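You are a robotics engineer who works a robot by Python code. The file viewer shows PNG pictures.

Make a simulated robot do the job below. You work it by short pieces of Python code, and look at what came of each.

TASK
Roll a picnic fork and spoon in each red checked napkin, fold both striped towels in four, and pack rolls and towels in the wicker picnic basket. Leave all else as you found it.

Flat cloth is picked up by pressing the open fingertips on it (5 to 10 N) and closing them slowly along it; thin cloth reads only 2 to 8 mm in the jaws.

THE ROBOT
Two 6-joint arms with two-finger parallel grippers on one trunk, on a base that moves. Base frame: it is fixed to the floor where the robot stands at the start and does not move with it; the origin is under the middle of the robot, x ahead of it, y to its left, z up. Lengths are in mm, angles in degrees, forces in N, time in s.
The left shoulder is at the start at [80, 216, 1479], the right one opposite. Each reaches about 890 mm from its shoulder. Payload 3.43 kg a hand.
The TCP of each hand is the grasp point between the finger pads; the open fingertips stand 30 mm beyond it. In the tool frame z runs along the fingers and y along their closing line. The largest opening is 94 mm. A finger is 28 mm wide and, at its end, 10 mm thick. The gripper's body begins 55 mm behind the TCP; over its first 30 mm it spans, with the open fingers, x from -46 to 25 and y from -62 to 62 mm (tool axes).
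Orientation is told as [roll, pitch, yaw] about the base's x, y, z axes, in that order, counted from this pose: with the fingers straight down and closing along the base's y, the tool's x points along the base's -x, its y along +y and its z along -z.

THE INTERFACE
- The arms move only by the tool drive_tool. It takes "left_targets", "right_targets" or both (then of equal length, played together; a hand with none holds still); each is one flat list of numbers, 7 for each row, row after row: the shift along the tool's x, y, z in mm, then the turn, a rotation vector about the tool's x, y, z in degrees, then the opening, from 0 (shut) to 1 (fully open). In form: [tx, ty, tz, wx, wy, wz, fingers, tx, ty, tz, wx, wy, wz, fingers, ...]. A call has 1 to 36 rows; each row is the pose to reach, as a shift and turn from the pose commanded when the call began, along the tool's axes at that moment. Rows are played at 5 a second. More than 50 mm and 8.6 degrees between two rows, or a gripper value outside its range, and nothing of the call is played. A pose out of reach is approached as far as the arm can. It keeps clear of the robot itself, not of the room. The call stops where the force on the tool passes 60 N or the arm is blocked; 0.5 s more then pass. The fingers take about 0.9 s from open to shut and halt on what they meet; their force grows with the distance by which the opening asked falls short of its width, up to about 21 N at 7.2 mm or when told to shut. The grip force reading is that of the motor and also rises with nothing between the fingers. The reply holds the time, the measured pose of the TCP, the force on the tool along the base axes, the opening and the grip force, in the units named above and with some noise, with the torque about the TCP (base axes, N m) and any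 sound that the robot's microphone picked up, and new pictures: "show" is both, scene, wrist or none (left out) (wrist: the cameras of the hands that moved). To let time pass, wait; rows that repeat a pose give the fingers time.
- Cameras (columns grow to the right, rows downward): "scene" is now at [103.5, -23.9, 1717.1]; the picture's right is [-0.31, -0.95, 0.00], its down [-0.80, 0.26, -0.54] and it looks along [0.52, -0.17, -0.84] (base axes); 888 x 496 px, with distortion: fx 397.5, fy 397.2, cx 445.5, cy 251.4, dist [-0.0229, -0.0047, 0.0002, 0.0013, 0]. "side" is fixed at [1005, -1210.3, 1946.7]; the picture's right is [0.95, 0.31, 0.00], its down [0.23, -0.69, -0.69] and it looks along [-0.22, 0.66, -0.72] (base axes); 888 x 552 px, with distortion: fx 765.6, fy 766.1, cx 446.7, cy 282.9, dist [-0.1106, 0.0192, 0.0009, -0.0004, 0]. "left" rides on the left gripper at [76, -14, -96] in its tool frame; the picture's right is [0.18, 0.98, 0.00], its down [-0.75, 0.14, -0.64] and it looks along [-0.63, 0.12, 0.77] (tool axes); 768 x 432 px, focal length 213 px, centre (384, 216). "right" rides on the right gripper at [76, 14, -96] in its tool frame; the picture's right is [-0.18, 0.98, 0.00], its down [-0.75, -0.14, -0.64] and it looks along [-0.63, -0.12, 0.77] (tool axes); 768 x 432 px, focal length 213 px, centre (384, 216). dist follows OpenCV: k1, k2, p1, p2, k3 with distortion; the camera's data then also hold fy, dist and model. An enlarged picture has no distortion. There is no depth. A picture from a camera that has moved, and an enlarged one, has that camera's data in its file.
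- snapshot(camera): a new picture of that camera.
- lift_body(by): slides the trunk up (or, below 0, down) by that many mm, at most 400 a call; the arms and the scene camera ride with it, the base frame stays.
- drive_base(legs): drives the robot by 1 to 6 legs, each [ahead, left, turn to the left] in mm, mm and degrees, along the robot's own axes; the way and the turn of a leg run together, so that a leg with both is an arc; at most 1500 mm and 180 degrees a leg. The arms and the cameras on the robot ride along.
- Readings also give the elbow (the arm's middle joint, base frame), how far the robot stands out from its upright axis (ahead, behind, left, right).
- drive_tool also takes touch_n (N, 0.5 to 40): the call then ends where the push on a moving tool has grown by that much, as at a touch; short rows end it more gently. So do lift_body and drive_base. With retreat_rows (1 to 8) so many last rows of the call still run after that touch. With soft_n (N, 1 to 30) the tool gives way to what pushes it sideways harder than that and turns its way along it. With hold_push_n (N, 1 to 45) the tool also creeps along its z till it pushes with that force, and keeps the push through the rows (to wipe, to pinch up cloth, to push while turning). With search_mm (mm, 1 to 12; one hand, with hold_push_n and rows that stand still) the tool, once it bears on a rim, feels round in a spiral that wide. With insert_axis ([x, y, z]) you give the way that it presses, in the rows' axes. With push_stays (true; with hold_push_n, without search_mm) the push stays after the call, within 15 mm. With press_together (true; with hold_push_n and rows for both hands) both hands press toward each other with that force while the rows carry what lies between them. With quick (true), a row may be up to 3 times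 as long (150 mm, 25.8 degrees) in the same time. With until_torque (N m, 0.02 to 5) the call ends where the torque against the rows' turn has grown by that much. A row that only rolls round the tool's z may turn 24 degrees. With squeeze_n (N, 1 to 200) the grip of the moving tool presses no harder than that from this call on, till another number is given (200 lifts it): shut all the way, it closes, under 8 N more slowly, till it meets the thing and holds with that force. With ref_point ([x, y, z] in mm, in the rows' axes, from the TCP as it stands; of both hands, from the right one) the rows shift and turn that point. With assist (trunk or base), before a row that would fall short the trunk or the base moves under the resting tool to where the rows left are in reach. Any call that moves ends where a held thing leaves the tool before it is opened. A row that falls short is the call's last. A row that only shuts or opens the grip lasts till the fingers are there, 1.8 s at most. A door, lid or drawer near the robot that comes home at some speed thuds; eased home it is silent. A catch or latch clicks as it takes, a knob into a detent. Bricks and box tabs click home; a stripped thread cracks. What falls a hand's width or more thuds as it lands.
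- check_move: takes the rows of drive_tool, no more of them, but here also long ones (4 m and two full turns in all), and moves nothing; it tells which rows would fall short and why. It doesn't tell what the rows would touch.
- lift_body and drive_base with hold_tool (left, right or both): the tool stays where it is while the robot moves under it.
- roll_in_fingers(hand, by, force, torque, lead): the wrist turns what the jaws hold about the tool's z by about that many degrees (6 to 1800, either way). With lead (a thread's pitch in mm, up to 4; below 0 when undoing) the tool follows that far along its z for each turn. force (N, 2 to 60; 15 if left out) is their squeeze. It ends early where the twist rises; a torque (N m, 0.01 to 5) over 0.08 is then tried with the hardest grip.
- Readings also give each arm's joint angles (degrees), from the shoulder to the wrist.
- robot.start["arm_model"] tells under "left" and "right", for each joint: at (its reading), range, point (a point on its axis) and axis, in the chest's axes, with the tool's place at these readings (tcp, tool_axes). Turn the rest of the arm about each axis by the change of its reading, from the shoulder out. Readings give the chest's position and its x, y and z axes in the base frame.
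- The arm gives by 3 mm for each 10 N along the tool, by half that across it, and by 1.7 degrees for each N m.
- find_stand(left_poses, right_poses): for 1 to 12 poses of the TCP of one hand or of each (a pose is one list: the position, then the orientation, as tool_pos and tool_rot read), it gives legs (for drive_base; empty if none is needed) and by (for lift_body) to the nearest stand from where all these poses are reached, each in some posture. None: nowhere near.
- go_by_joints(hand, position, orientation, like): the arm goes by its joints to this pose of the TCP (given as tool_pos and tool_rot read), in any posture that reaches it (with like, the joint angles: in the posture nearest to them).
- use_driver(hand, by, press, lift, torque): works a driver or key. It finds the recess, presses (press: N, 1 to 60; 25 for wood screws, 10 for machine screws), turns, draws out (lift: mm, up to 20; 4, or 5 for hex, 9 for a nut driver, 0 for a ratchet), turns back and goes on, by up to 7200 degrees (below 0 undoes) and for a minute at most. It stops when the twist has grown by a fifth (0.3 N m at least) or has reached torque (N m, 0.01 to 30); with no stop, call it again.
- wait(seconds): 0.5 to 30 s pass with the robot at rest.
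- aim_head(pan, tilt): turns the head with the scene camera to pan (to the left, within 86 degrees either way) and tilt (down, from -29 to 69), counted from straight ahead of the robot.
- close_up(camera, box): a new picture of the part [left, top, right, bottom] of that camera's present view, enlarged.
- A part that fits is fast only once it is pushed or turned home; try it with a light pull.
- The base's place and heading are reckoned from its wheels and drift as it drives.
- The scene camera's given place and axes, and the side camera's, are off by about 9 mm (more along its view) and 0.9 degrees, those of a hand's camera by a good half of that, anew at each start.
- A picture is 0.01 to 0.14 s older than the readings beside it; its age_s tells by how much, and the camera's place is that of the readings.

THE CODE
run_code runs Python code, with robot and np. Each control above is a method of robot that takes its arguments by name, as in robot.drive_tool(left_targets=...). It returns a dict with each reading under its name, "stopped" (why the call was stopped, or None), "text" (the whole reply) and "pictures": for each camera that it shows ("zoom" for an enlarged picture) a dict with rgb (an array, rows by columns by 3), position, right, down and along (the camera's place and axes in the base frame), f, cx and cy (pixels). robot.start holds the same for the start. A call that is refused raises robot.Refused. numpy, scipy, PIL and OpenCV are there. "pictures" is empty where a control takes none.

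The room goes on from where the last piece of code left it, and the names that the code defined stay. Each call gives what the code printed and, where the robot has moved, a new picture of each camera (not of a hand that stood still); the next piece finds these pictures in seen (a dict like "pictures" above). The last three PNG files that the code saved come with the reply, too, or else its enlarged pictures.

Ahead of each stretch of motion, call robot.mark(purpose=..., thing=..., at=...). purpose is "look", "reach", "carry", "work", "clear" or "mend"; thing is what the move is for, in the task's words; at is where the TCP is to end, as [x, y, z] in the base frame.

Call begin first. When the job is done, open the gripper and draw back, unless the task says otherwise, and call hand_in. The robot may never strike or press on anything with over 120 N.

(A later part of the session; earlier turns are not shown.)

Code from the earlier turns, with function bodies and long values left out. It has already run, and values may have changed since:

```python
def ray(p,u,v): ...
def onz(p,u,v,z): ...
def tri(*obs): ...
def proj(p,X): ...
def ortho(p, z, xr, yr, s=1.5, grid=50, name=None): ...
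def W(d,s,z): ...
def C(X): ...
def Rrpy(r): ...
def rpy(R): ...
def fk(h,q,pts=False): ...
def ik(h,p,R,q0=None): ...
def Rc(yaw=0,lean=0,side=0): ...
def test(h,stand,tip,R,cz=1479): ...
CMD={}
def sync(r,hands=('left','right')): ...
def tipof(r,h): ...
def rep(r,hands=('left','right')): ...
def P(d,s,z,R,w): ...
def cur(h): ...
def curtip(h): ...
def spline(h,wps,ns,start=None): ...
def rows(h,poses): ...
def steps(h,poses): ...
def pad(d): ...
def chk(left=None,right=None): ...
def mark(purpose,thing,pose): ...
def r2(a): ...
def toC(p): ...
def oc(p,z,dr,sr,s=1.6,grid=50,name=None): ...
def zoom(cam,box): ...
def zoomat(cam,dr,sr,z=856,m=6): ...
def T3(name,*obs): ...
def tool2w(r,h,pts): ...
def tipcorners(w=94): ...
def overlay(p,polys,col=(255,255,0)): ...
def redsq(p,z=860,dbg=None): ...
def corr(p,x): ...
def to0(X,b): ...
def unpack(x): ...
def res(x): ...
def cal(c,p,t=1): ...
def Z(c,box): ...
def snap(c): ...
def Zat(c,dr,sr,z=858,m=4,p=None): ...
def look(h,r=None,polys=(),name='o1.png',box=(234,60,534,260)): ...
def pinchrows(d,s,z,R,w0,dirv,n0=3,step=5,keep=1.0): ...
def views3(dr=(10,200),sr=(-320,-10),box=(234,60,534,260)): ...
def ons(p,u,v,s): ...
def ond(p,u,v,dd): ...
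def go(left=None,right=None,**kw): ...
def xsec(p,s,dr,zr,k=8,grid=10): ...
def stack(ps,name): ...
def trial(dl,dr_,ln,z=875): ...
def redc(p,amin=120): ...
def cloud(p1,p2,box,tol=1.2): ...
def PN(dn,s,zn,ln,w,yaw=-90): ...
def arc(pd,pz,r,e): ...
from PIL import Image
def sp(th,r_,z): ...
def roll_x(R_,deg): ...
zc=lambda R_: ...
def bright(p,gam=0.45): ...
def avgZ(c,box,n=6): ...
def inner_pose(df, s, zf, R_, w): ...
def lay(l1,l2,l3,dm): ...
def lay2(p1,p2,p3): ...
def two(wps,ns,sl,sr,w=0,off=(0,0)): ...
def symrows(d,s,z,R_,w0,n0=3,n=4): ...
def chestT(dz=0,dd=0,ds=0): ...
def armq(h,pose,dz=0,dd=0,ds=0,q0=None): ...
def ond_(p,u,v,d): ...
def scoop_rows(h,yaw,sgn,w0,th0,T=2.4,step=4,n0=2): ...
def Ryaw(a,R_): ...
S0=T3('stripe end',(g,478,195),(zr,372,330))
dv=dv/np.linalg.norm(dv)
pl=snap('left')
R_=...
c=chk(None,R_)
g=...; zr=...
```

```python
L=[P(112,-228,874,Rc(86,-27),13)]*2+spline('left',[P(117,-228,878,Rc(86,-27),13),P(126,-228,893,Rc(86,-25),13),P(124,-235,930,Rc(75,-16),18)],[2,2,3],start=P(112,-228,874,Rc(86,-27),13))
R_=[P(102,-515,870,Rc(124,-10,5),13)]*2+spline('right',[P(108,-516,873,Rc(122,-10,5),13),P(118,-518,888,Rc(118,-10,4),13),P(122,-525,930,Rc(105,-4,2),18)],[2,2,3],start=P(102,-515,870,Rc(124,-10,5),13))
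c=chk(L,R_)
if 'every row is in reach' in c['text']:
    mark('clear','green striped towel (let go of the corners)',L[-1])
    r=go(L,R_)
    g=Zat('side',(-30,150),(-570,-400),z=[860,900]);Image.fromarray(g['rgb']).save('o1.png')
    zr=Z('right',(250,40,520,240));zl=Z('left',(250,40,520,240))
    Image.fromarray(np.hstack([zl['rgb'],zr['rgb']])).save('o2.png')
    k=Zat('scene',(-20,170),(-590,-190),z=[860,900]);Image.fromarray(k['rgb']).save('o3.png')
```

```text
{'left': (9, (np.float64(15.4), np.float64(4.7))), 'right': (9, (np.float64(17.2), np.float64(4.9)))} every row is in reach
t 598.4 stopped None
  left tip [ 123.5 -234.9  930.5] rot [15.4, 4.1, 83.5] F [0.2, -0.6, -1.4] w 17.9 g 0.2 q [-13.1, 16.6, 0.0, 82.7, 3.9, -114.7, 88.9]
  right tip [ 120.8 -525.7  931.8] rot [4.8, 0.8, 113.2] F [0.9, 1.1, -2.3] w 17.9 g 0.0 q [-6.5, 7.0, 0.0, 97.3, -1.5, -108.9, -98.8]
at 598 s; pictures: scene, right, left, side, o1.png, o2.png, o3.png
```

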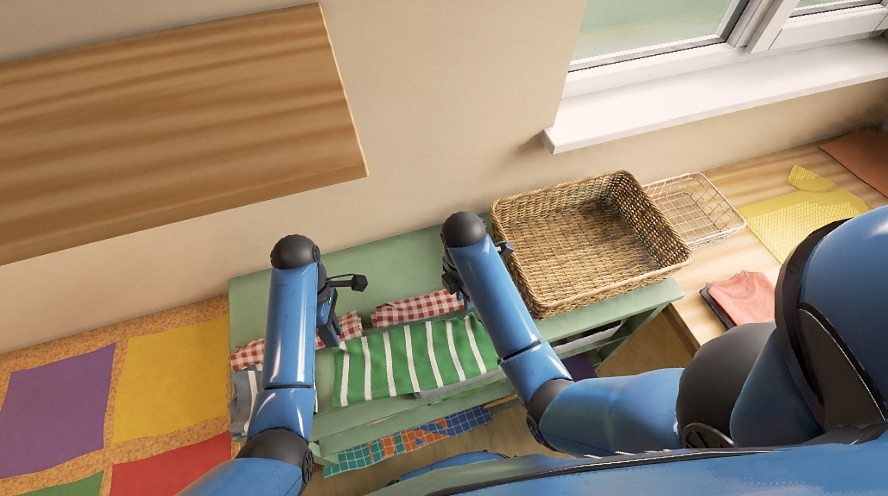

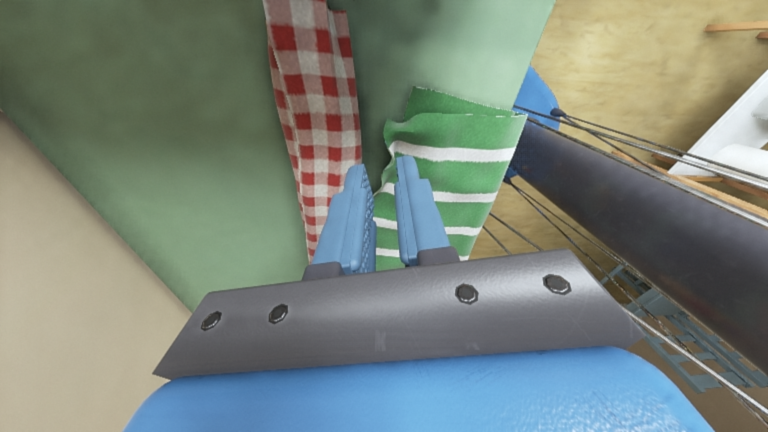

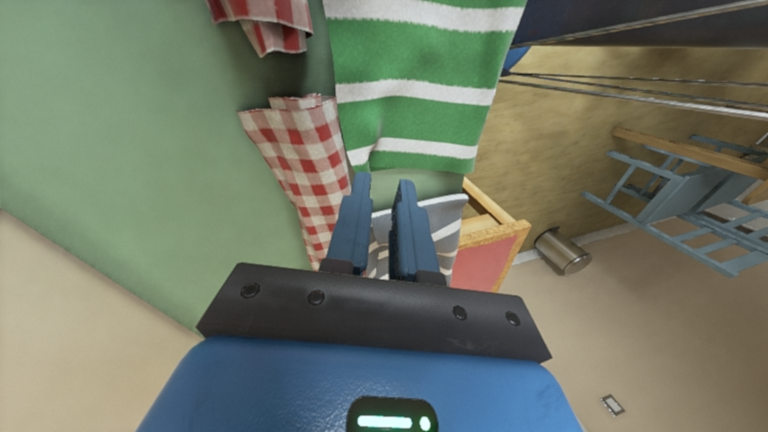

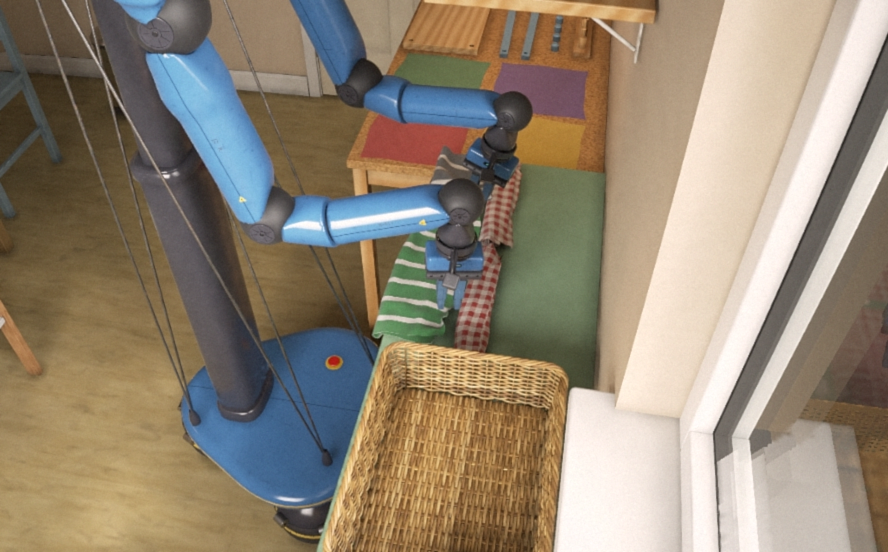

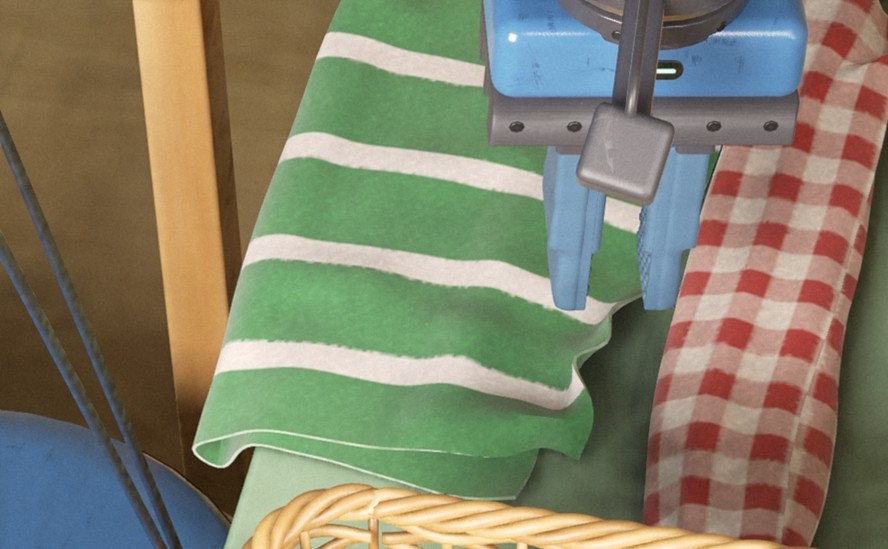

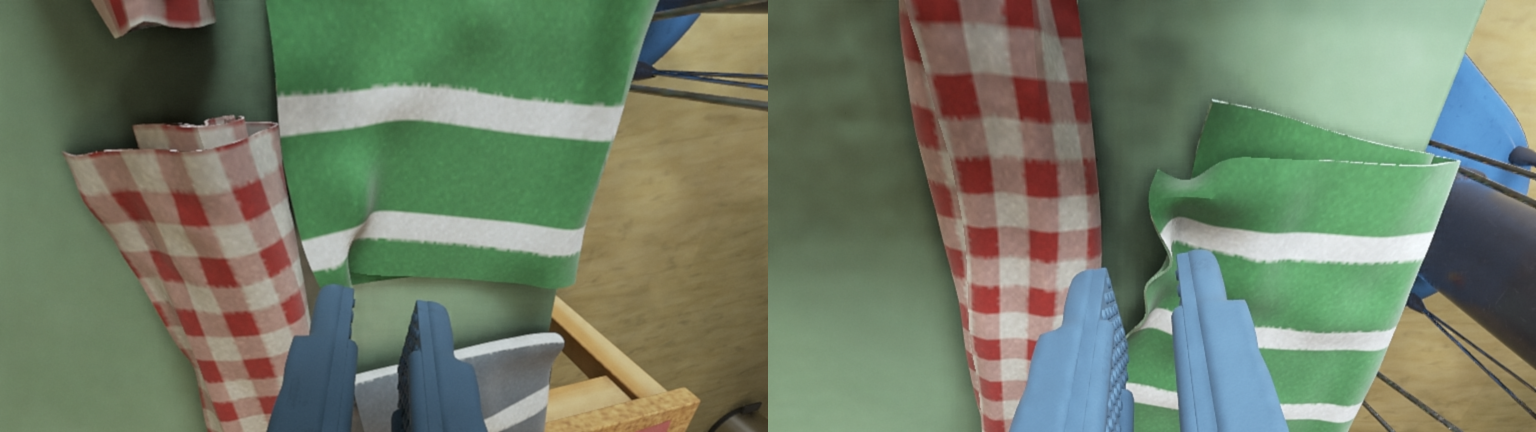

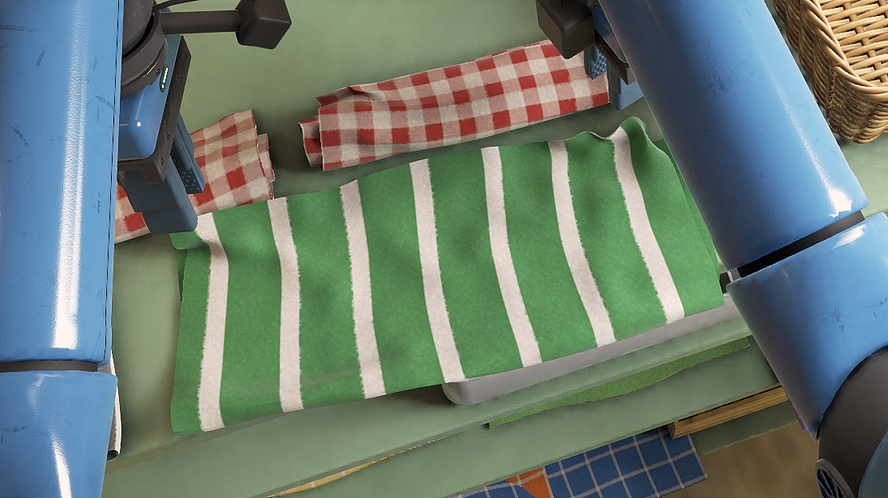

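```python
zl=Zat('left',(-30,160),(-330,-190),z=[860,870]);zr=Zat('right',(-30,150),(-575,-440),z=[860,870])
a=oc(zl,865,(-40,170),(-330,-170),3,20);b=oc(zr,862,(-40,170),(-590,-430),3,20)
Image.fromarray(np.hstack([a,b])).save('o1.png')
Image.fromarray(oc(k,865,(-40,200),(-600,-160),2.2,20)).save('o2.png')
Image.fromarray(oc(g,862,(-40,170),(-590,-430),3,20)).save('o3.png')
```

```text
at 598 s; pictures: o1.png, o2.png, o3.png
```

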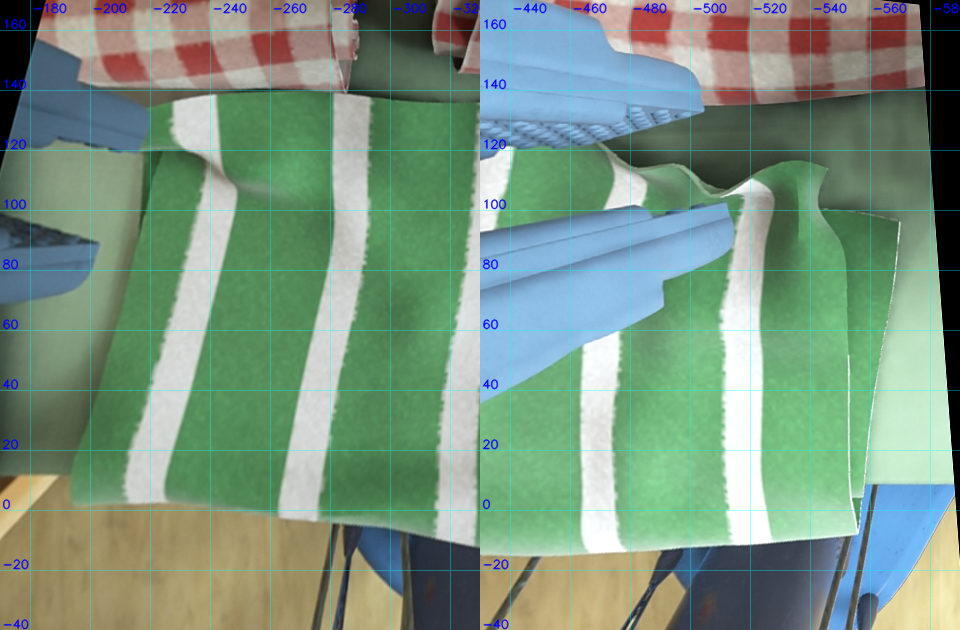

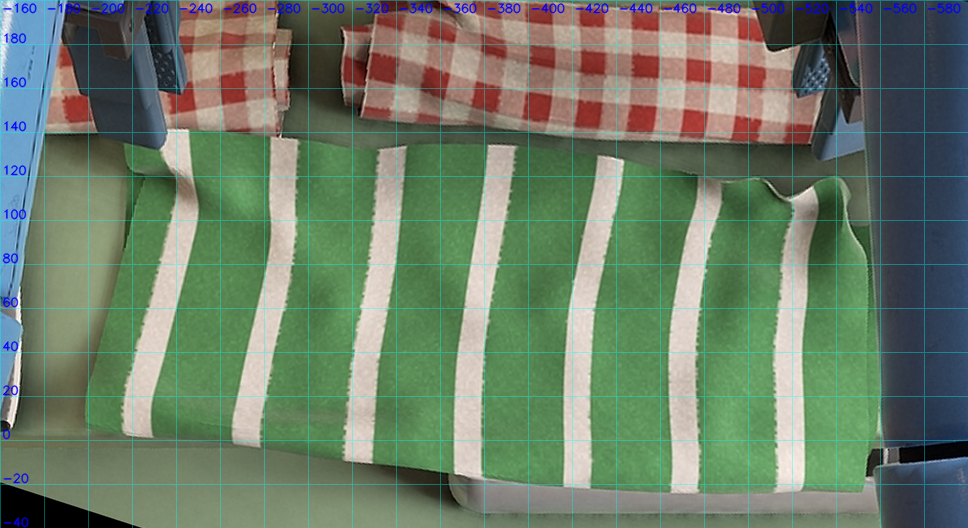

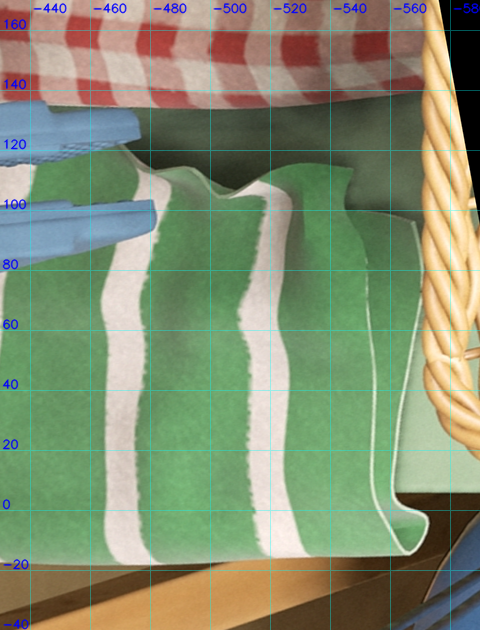

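```python
gL=P(46,-551,884,Rc(-3,0,-3.3),34)
L=spline('left',[P(100,-320,945,Rc(52,-5,-1),24),P(58,-500,925,Rc(8,0,-3),32),P(47,-548,900,Rc(-2,0,-3.3),34),gL],[4,6,3,2])
R_=spline('right',[P(125,-565,992,Rc(100,8),20),P(138,-680,1022,Rc(94,14),24),P(145,-770,1025,Rc(90,15),28)],[4,5,5])
c=chk(L,R_)
print(armq('left',P(46,-551,862,Rc(-3,0,-3.3),34))[:2])
if 'every row is in reach' in c['text']:
    mark('reach','green striped towel (right end)',gL)
    r=go(L,R_)
    zl=Zat('left',(-20,110),(-600,-490),z=[860,870])
    Image.fromarray(oc(zl,862,(-25,115),(-600,-490),4,10)).save('o1.png');Image.fromarray(zl['rgb']).save('o2.png')
    g=Zat('side',(-20,110),(-575,-520),z=[860,900]);Image.fromarray(g['rgb']).save('o3.png')
```

```text
{'left': (15, (np.float64(35.1), np.float64(7.4))), 'right': (15, (np.float64(26.8), np.float64(3.3)))} every row is in reach
(array([-55. ,  31.7,   0. ,  48. ,  -2. , -82.4,  51.9]), np.float64(2.2557397538896176e-13))
t 601.8 stopped None
  left tip [  45.4 -550.7  885. ] rot [3.6, 0.3, 5.0] F [0.0, 0.5, -1.4] w 34.8 g 0.1 q [-55.1, 30.3, 0.0, 54.6, -2.0, -87.9, 51.9]
  right tip [ 145.1 -771.1 1027.2] rot [-14.5, 0.2, 97.9] F [-0.7, -0.2, 0.6] w 27.9 g 0.0 q [31.3, 10.8, 0.0, 108.9, 7.6, -106.9, -117.9]
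at 602 s; pictures: scene, right, left, side, o1.png, o2.png, o3.png
```

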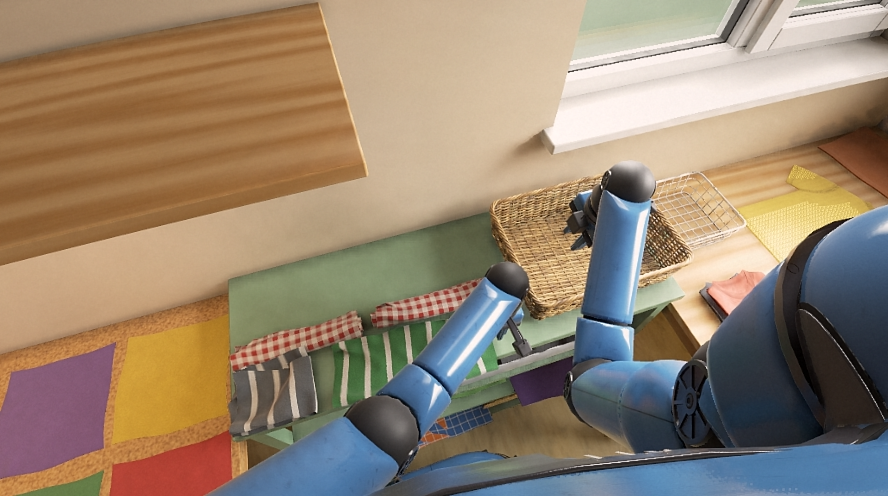

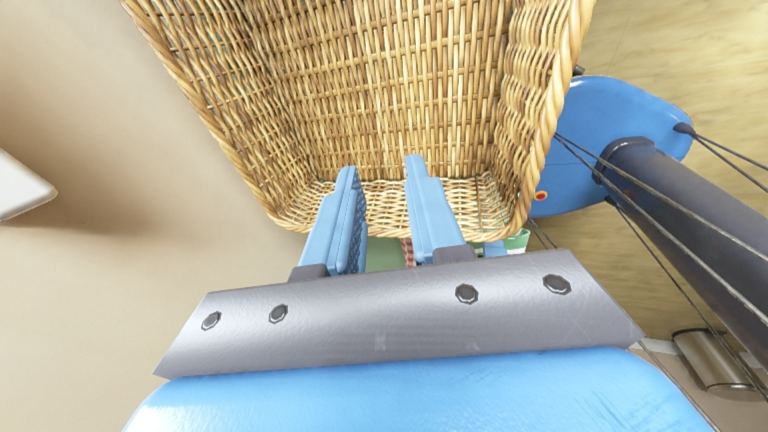

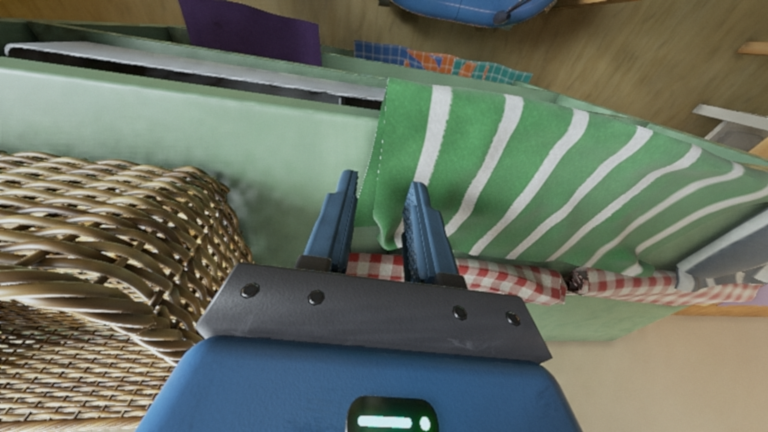

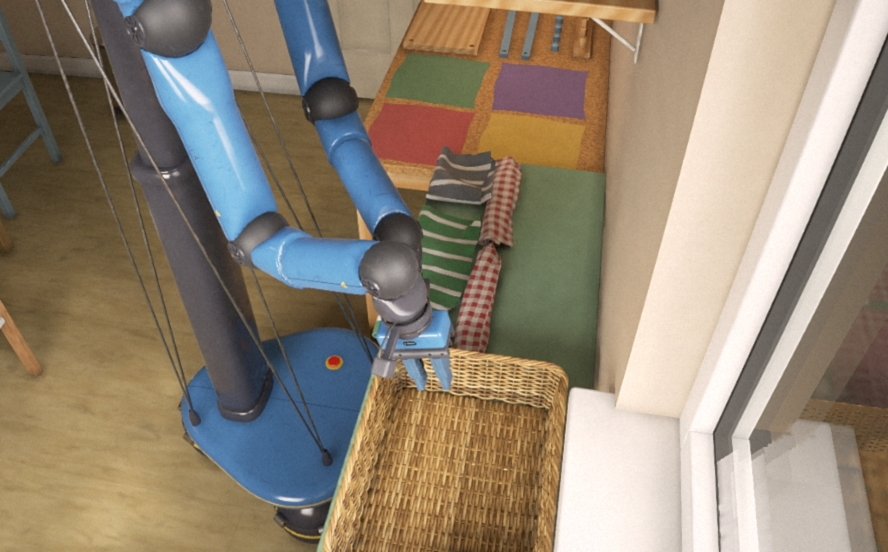

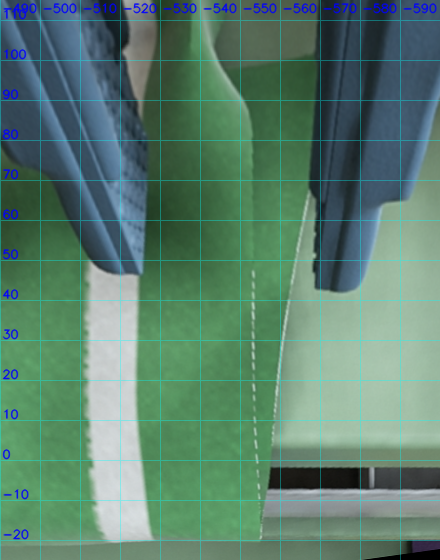

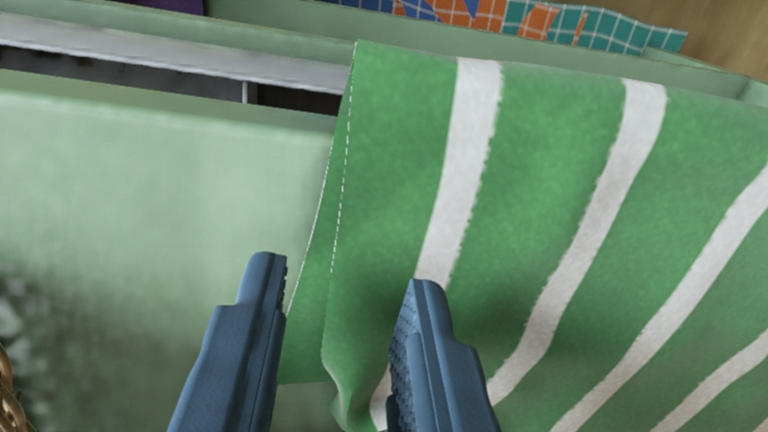

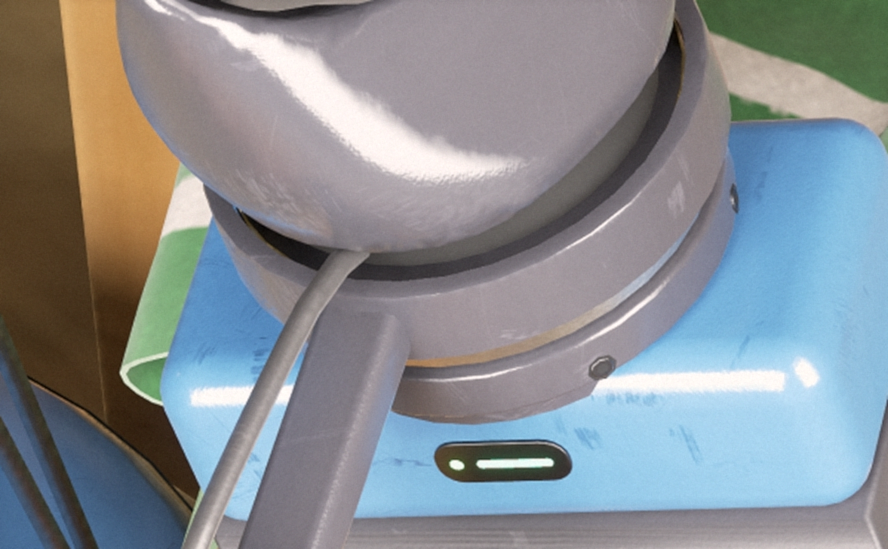

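```python
Rg=Rc(-4,0,-3.2)
CMD['left'][2]=34.8
L=spline('left',[P(45,-551,864,Rg,34.8)],[3])
mark('reach','green striped towel (right end)',L[-1])
r=go(L,None)
r=go([P(45+0.01*i,-551,864,Rg,34.8) for i in range(4)],None,hold_push_n=8)
print(r['left_moment'])
zl=avgZ('left',(300,110,470,240),3);Image.fromarray(zl['rgb']).save('o1.png')
```

```text
t 602.9 stopped None
  left tip [  43.8 -551.   864.4] rot [3.3, 0.4, 3.7] F [-0.6, -0.5, -1.6] w 34.8 g 0.1 q [-55.2, 31.1, 0.0, 49.4, -1.8, -83.3, 50.8]
t 603.9 stopped None
  left tip [  43.8 -551.1  861.2] rot [3.0, 0.2, 3.6] F [-2.4, 1.1, 9.9] w 34.5 g 0.0 q [-55.1, 31.4, 0.0, 48.3, -1.7, -82.2, 50.7]
[-0.11, 0.14, -0.01]
at 604 s; pictures: scene, left, side, o1.png
```

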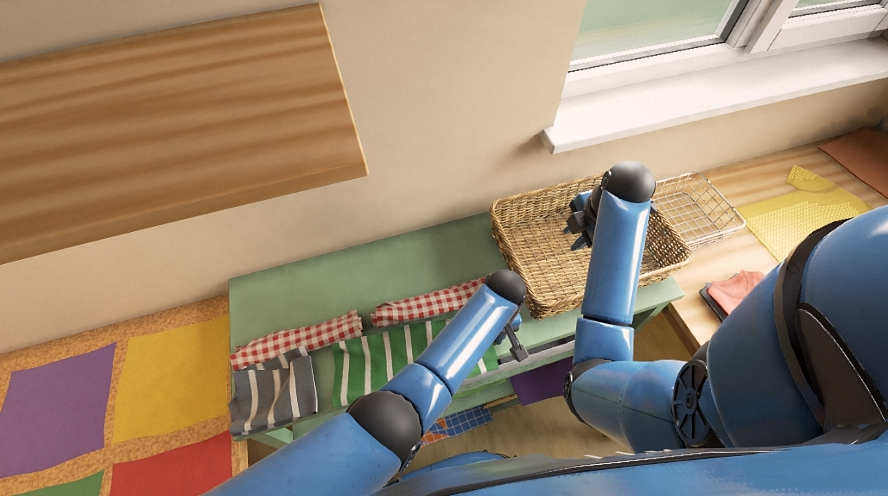

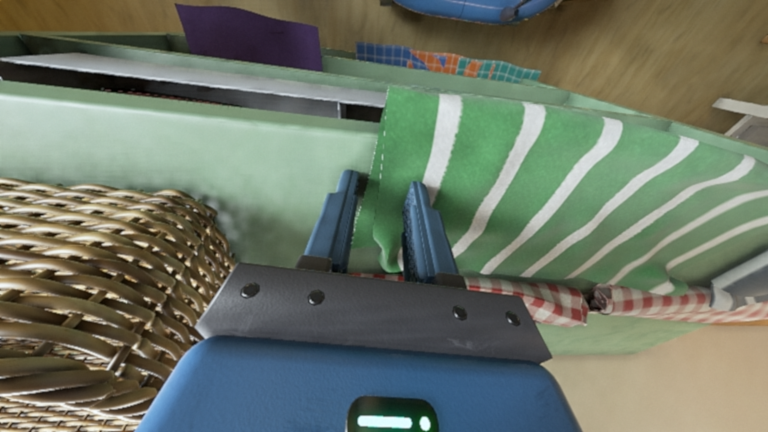

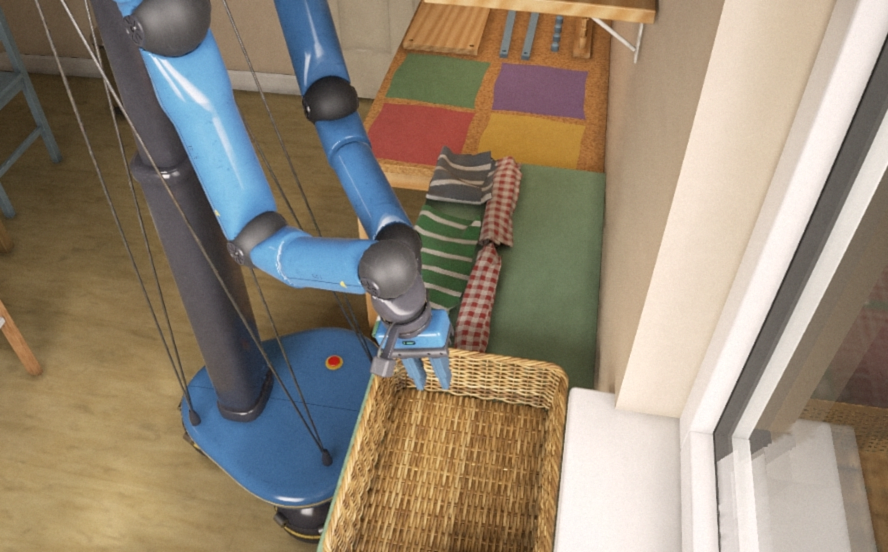

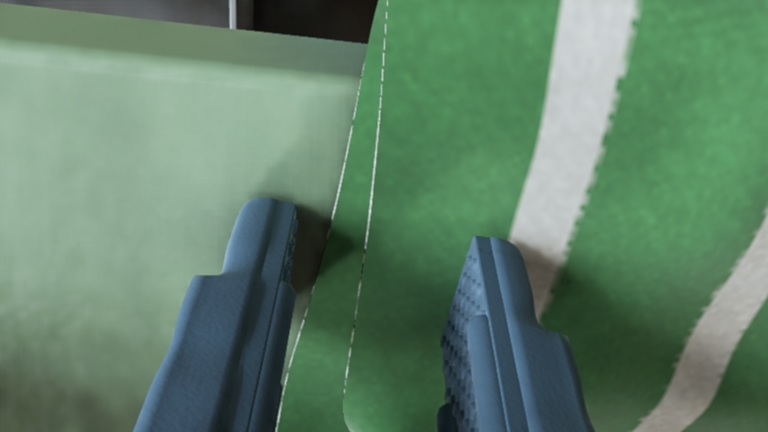

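```python
SR=scoop_rows('left',-4,+1,34.8,3.2,T=2.1,n0=1)
print([(round(p[2],1),np.round(C(p[0]+30*p[1][:,2]),1).tolist()) for p in SR])
mark('reach','green striped towel (pinch right end)',SR[-1])
part=SR[:5]
# settle pose for width 18.8
c=curtip('left');th=np.degrees(np.arcsin(2.1/23.8));s_in=c[1]+17.4;z_in=c[2]+17.4*np.sin(np.radians(3.2))
part.append(P(c[0],s_in-9.4,z_in-9.4*np.sin(np.radians(th)),Rc(-4,0,-th),18.8))
r=go(part,None,hold_push_n=8)
print(r['left_moment'])
zl=avgZ('left',(300,110,470,240),3);Image.fromarray(zl['rgb']).save('o1.png')
k=Zat('scene',(-20,110),(-590,-490),z=[860,880]);Image.fromarray(k['rgb']).save('o2.png')
```

```text
[(34.8, [45.0, -551.9, 855.2]), (30.8, [45.0, -550.9, 855.3]), (26.8, [45.1, -548.9, 855.3]), (22.8, [45.1, -546.9, 855.3]), (18.8, [45.1, -544.9, 855.4]), (14.8, [45.1, -542.9, 855.4]), (10.8, [45.1, -540.8, 855.5]), (0.0, [45.1, -537.9, 855.7]), (0.0, [45.1, -537.9, 855.7]), (0.0, [45.1, -537.9, 855.7])]
t 605.7 stopped stopped in row 6 (left hand): the held thing left the tool; the commanded pose is now the measured one
  left tip [  45.  -546.7  862. ] rot [4.5, 0.0, 4.1] F [0.5, -1.0, -0.1] w 18.2 g 0.1 q [-55.3, 31.4, 0.0, 48.6, -2.9, -83.4, 51.5]
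[-0.05, 0.08, -0.07]
at 606 s; pictures: scene, left, side, o1.png, o2.png
```

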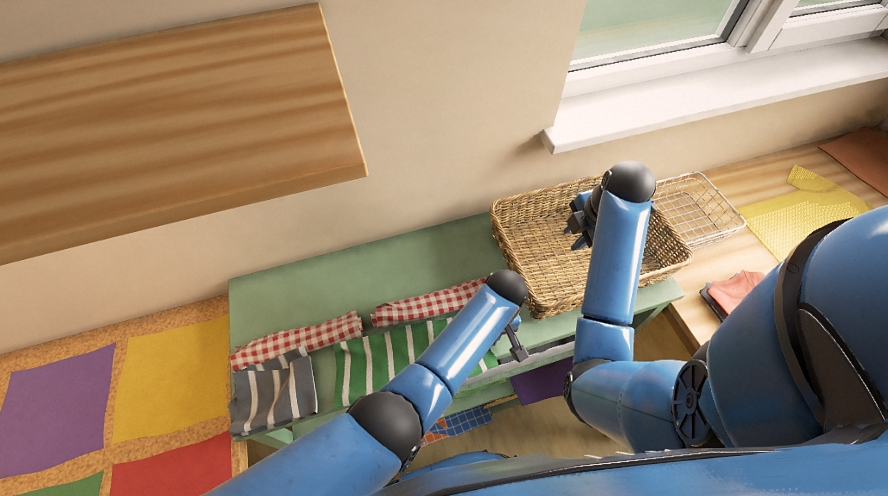

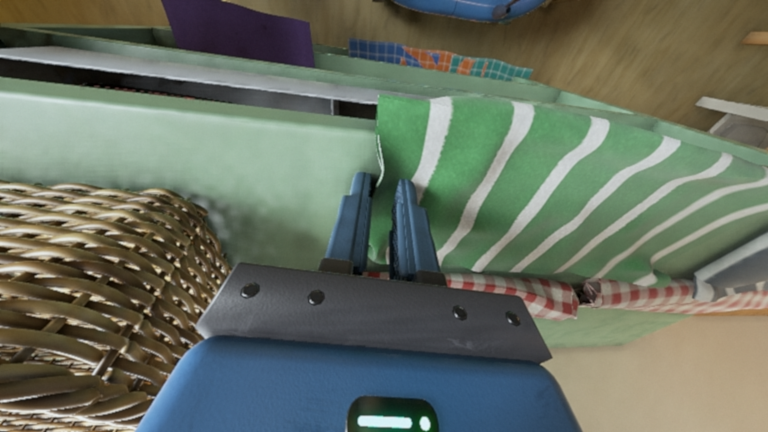

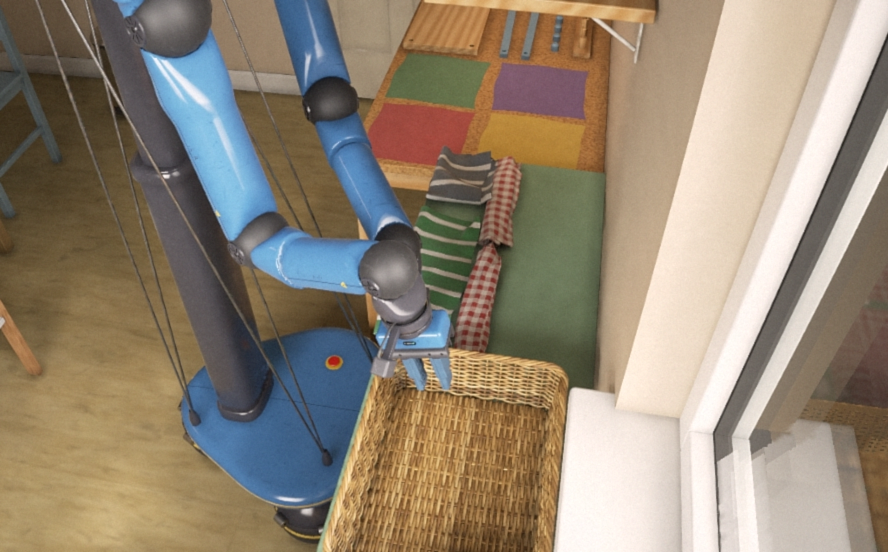

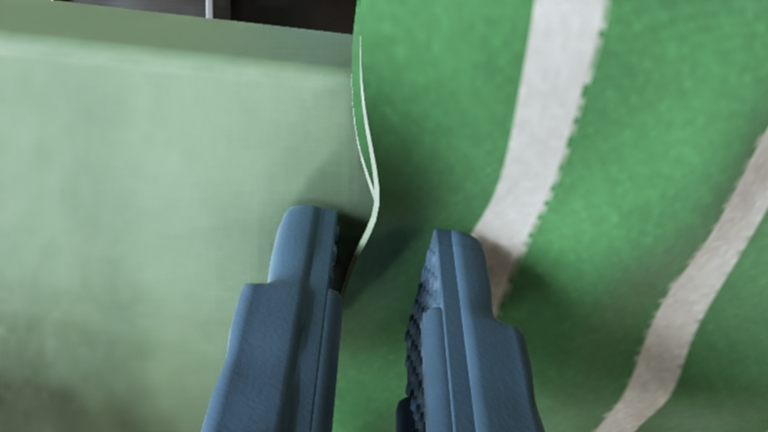

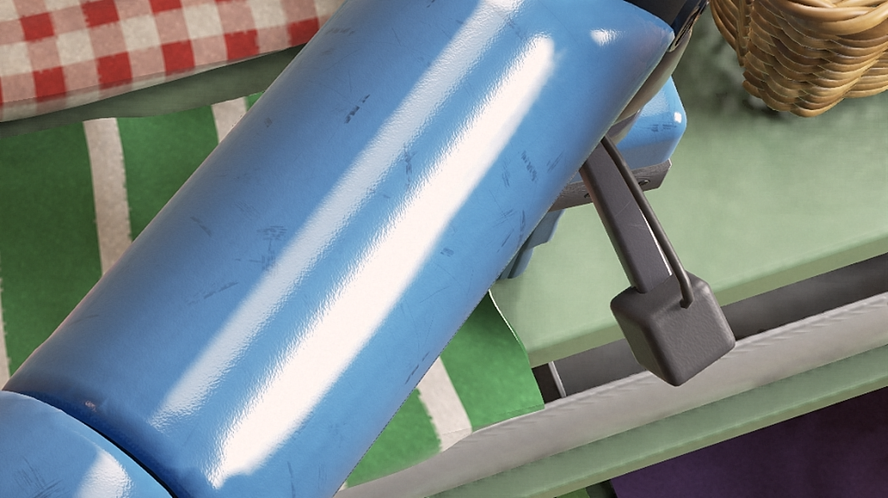

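```python
CMD['left'][2]=18.2
rows_=[P(45,-546.7,861,Rc(-4,0,-4.8),18.2),P(45,-545.5,861,Rc(-4,0,-5.2),13),P(45,-543,861,Rc(-4,0,-6),9),P(45,-541,861,Rc(-4,0,-6.5),0),P(45,-540.5,861,Rc(-4,0,-6.5),0),P(45.02,-540.5,861,Rc(-4,0,-6.5),0)]
mark('reach','green striped towel (pinch right end)',rows_[-1])
r=go(rows_,None,hold_push_n=5)
zl=avgZ('left',(300,110,470,240),3);Image.fromarray(zl['rgb']).save('o1.png')
```

```text
t 607.3 stopped None
  left tip [  45.5 -541.7  862.1] rot [6.1, 0.2, 3.7] F [-0.1, -0.8, 6.6] w 3.6 g 5.5 q [-55.3, 32.0, 0.0, 47.3, -3.7, -84.2, 51.2]
at 607 s; pictures: scene, left, side, o1.png
```

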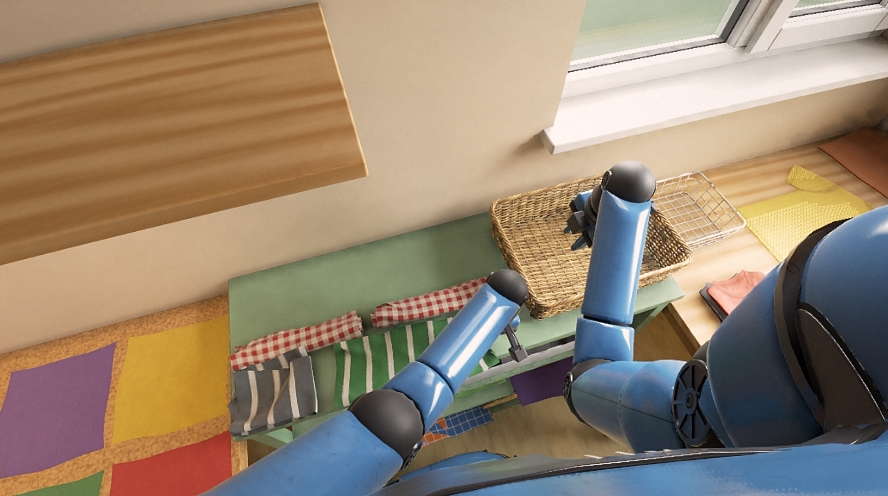

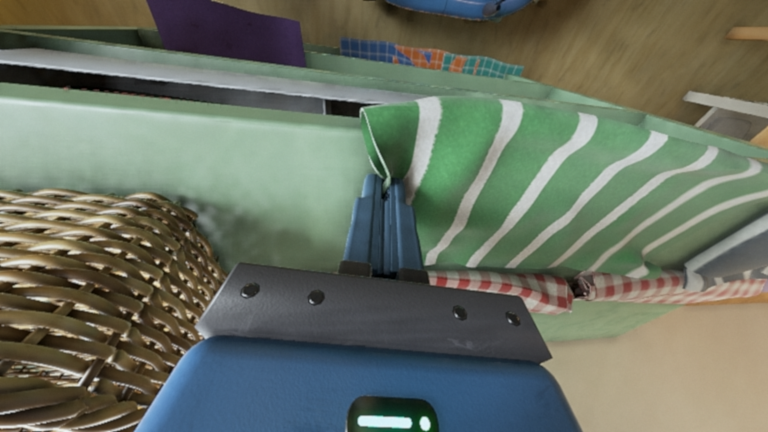

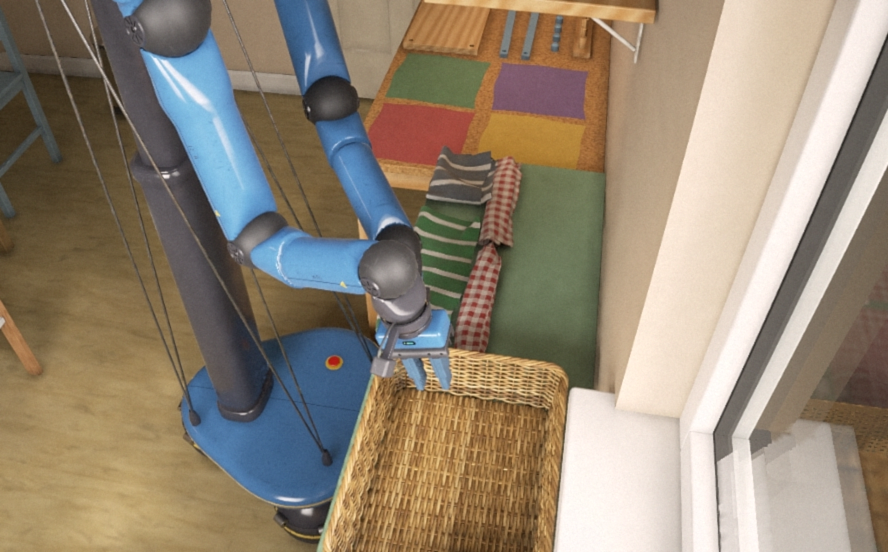

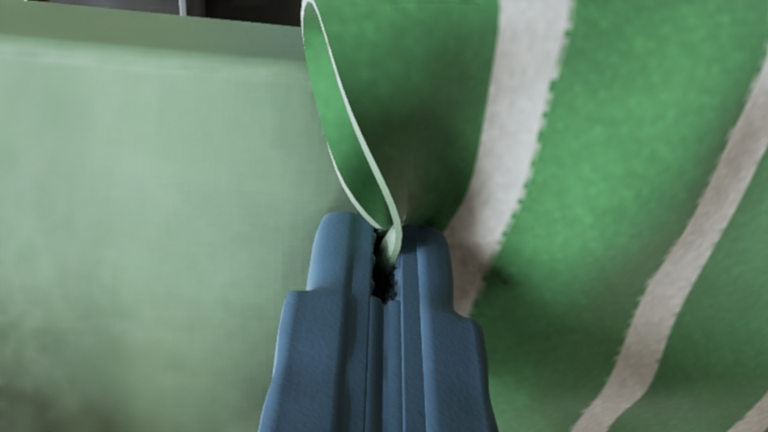

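```python
L=spline('left',[P(46,-521,900,Rc(-4,0,-4),0),P(50,-468,962,Rc(-5,2,2),0),P(56,-391,1005,Rc(-7,8,10),0)],[3,4,4])
c=chk(L,None)
if 'every row is in reach' in c['text']:
    mark('work','green striped towel (second fold)',L[-1])
    r=go(L,None)
    zl=Z('left',(230,40,560,260));Image.fromarray(zl['rgb']).save('o1.png')
    g=Zat('side',(-30,150),(-470,-190),z=[860,1010]);Image.fromarray(g['rgb']).save('o2.png')
    k=Zat('scene',(-30,150),(-470,-190),z=[860,1000]);Image.fromarray(k['rgb']).save('o3.png')
```

```text
{'left': (11, (np.float64(24.3), np.float64(2.6)))} every row is in reach
t 610.1 stopped None
  left tip [  55.7 -391.3 1007.6] rot [-8.6, -9.0, 1.1] F [-0.7, -0.1, -1.6] w 2.7 g 3.6 q [-37.9, 3.6, 0.0, 114.7, 2.9, -106.1, 31.1]
at 611 s; pictures: scene, left, side, o1.png, o2.png, o3.png
```

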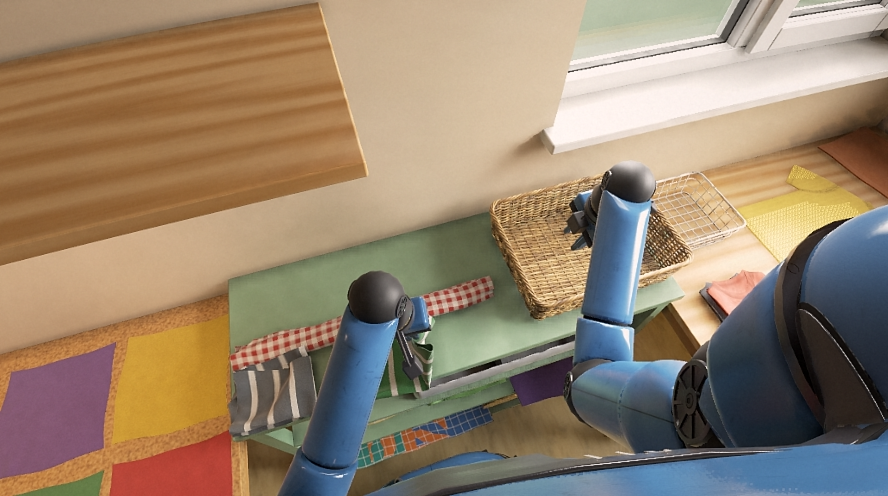

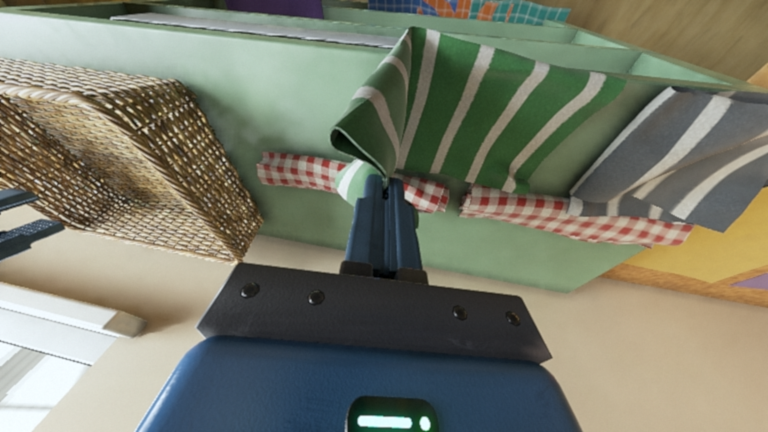

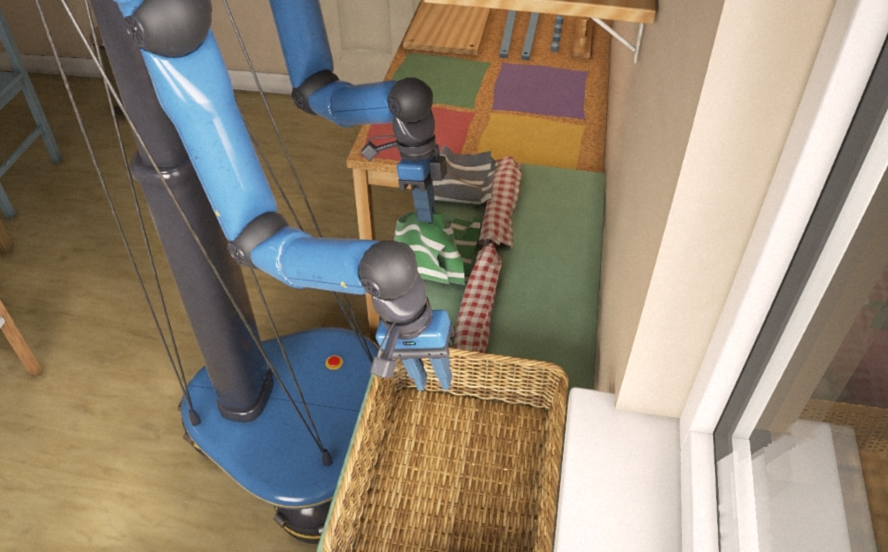

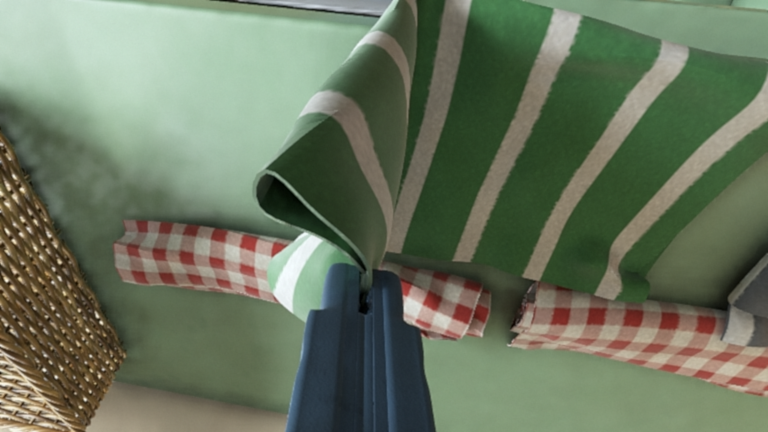

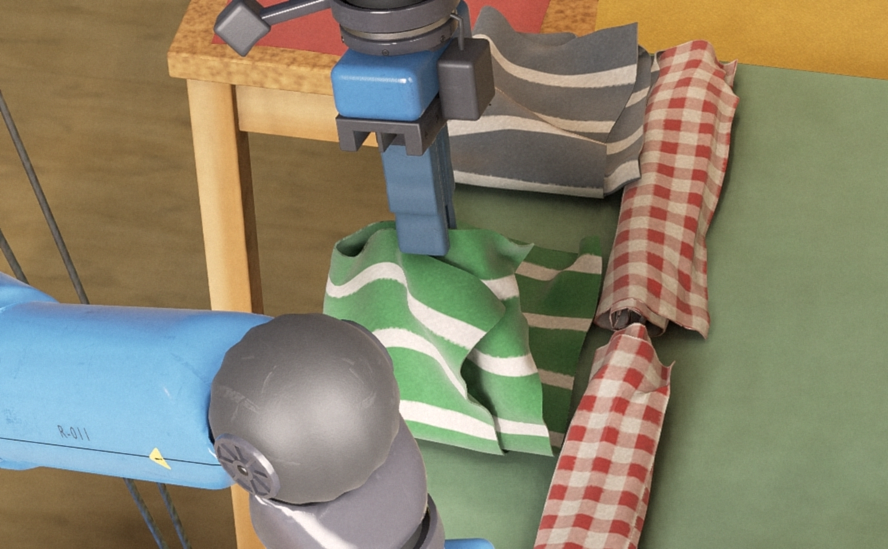

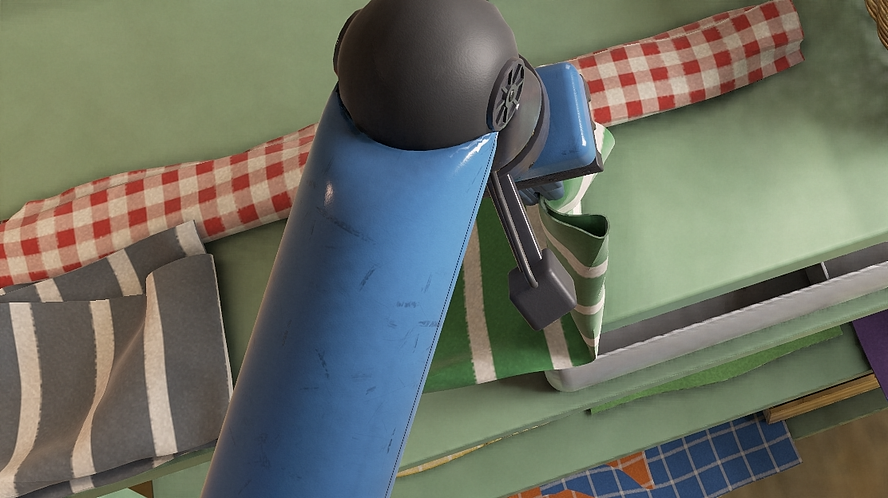

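```python
zl=Zat('left',(-20,150),(-400,-180),z=[860,870]);Image.fromarray(oc(zl,864,(-30,160),(-420,-160),3,20)).save('o1.png')
L=spline('left',[P(61,-325,966,Rc(-9,3,20),0),P(65,-277,920,Rc(-10,0,28),0),P(67,-248,895,Rc(-11,0,33),0)],[4,3,2])
c=chk(L,None)
if 'every row is in reach' in c['text']:
    mark('work','green striped towel (second fold)',L[-1])
    r=go(L,None)
    g=Zat('side',(-30,150),(-420,-180),z=[860,910]);Image.fromarray(g['rgb']).save('o2.png')
    k=Zat('scene',(-30,150),(-420,-180),z=[860,910]);Image.fromarray(k['rgb']).save('o3.png')
```

```text
{'left': (9, (np.float64(24.4), np.float64(2.8)))} every row is in reach
t 613.6 stopped None
  left tip [  66.  -247.   897.9] rot [-32.4, -5.6, -1.3] F [2.0, 2.3, -0.1] w 2.7 g 3.6 q [2.2, -4.6, 0.0, 97.8, 32.8, -94.3, -11.1]
at 614 s; pictures: scene, left, side, o1.png, o2.png, o3.png
```

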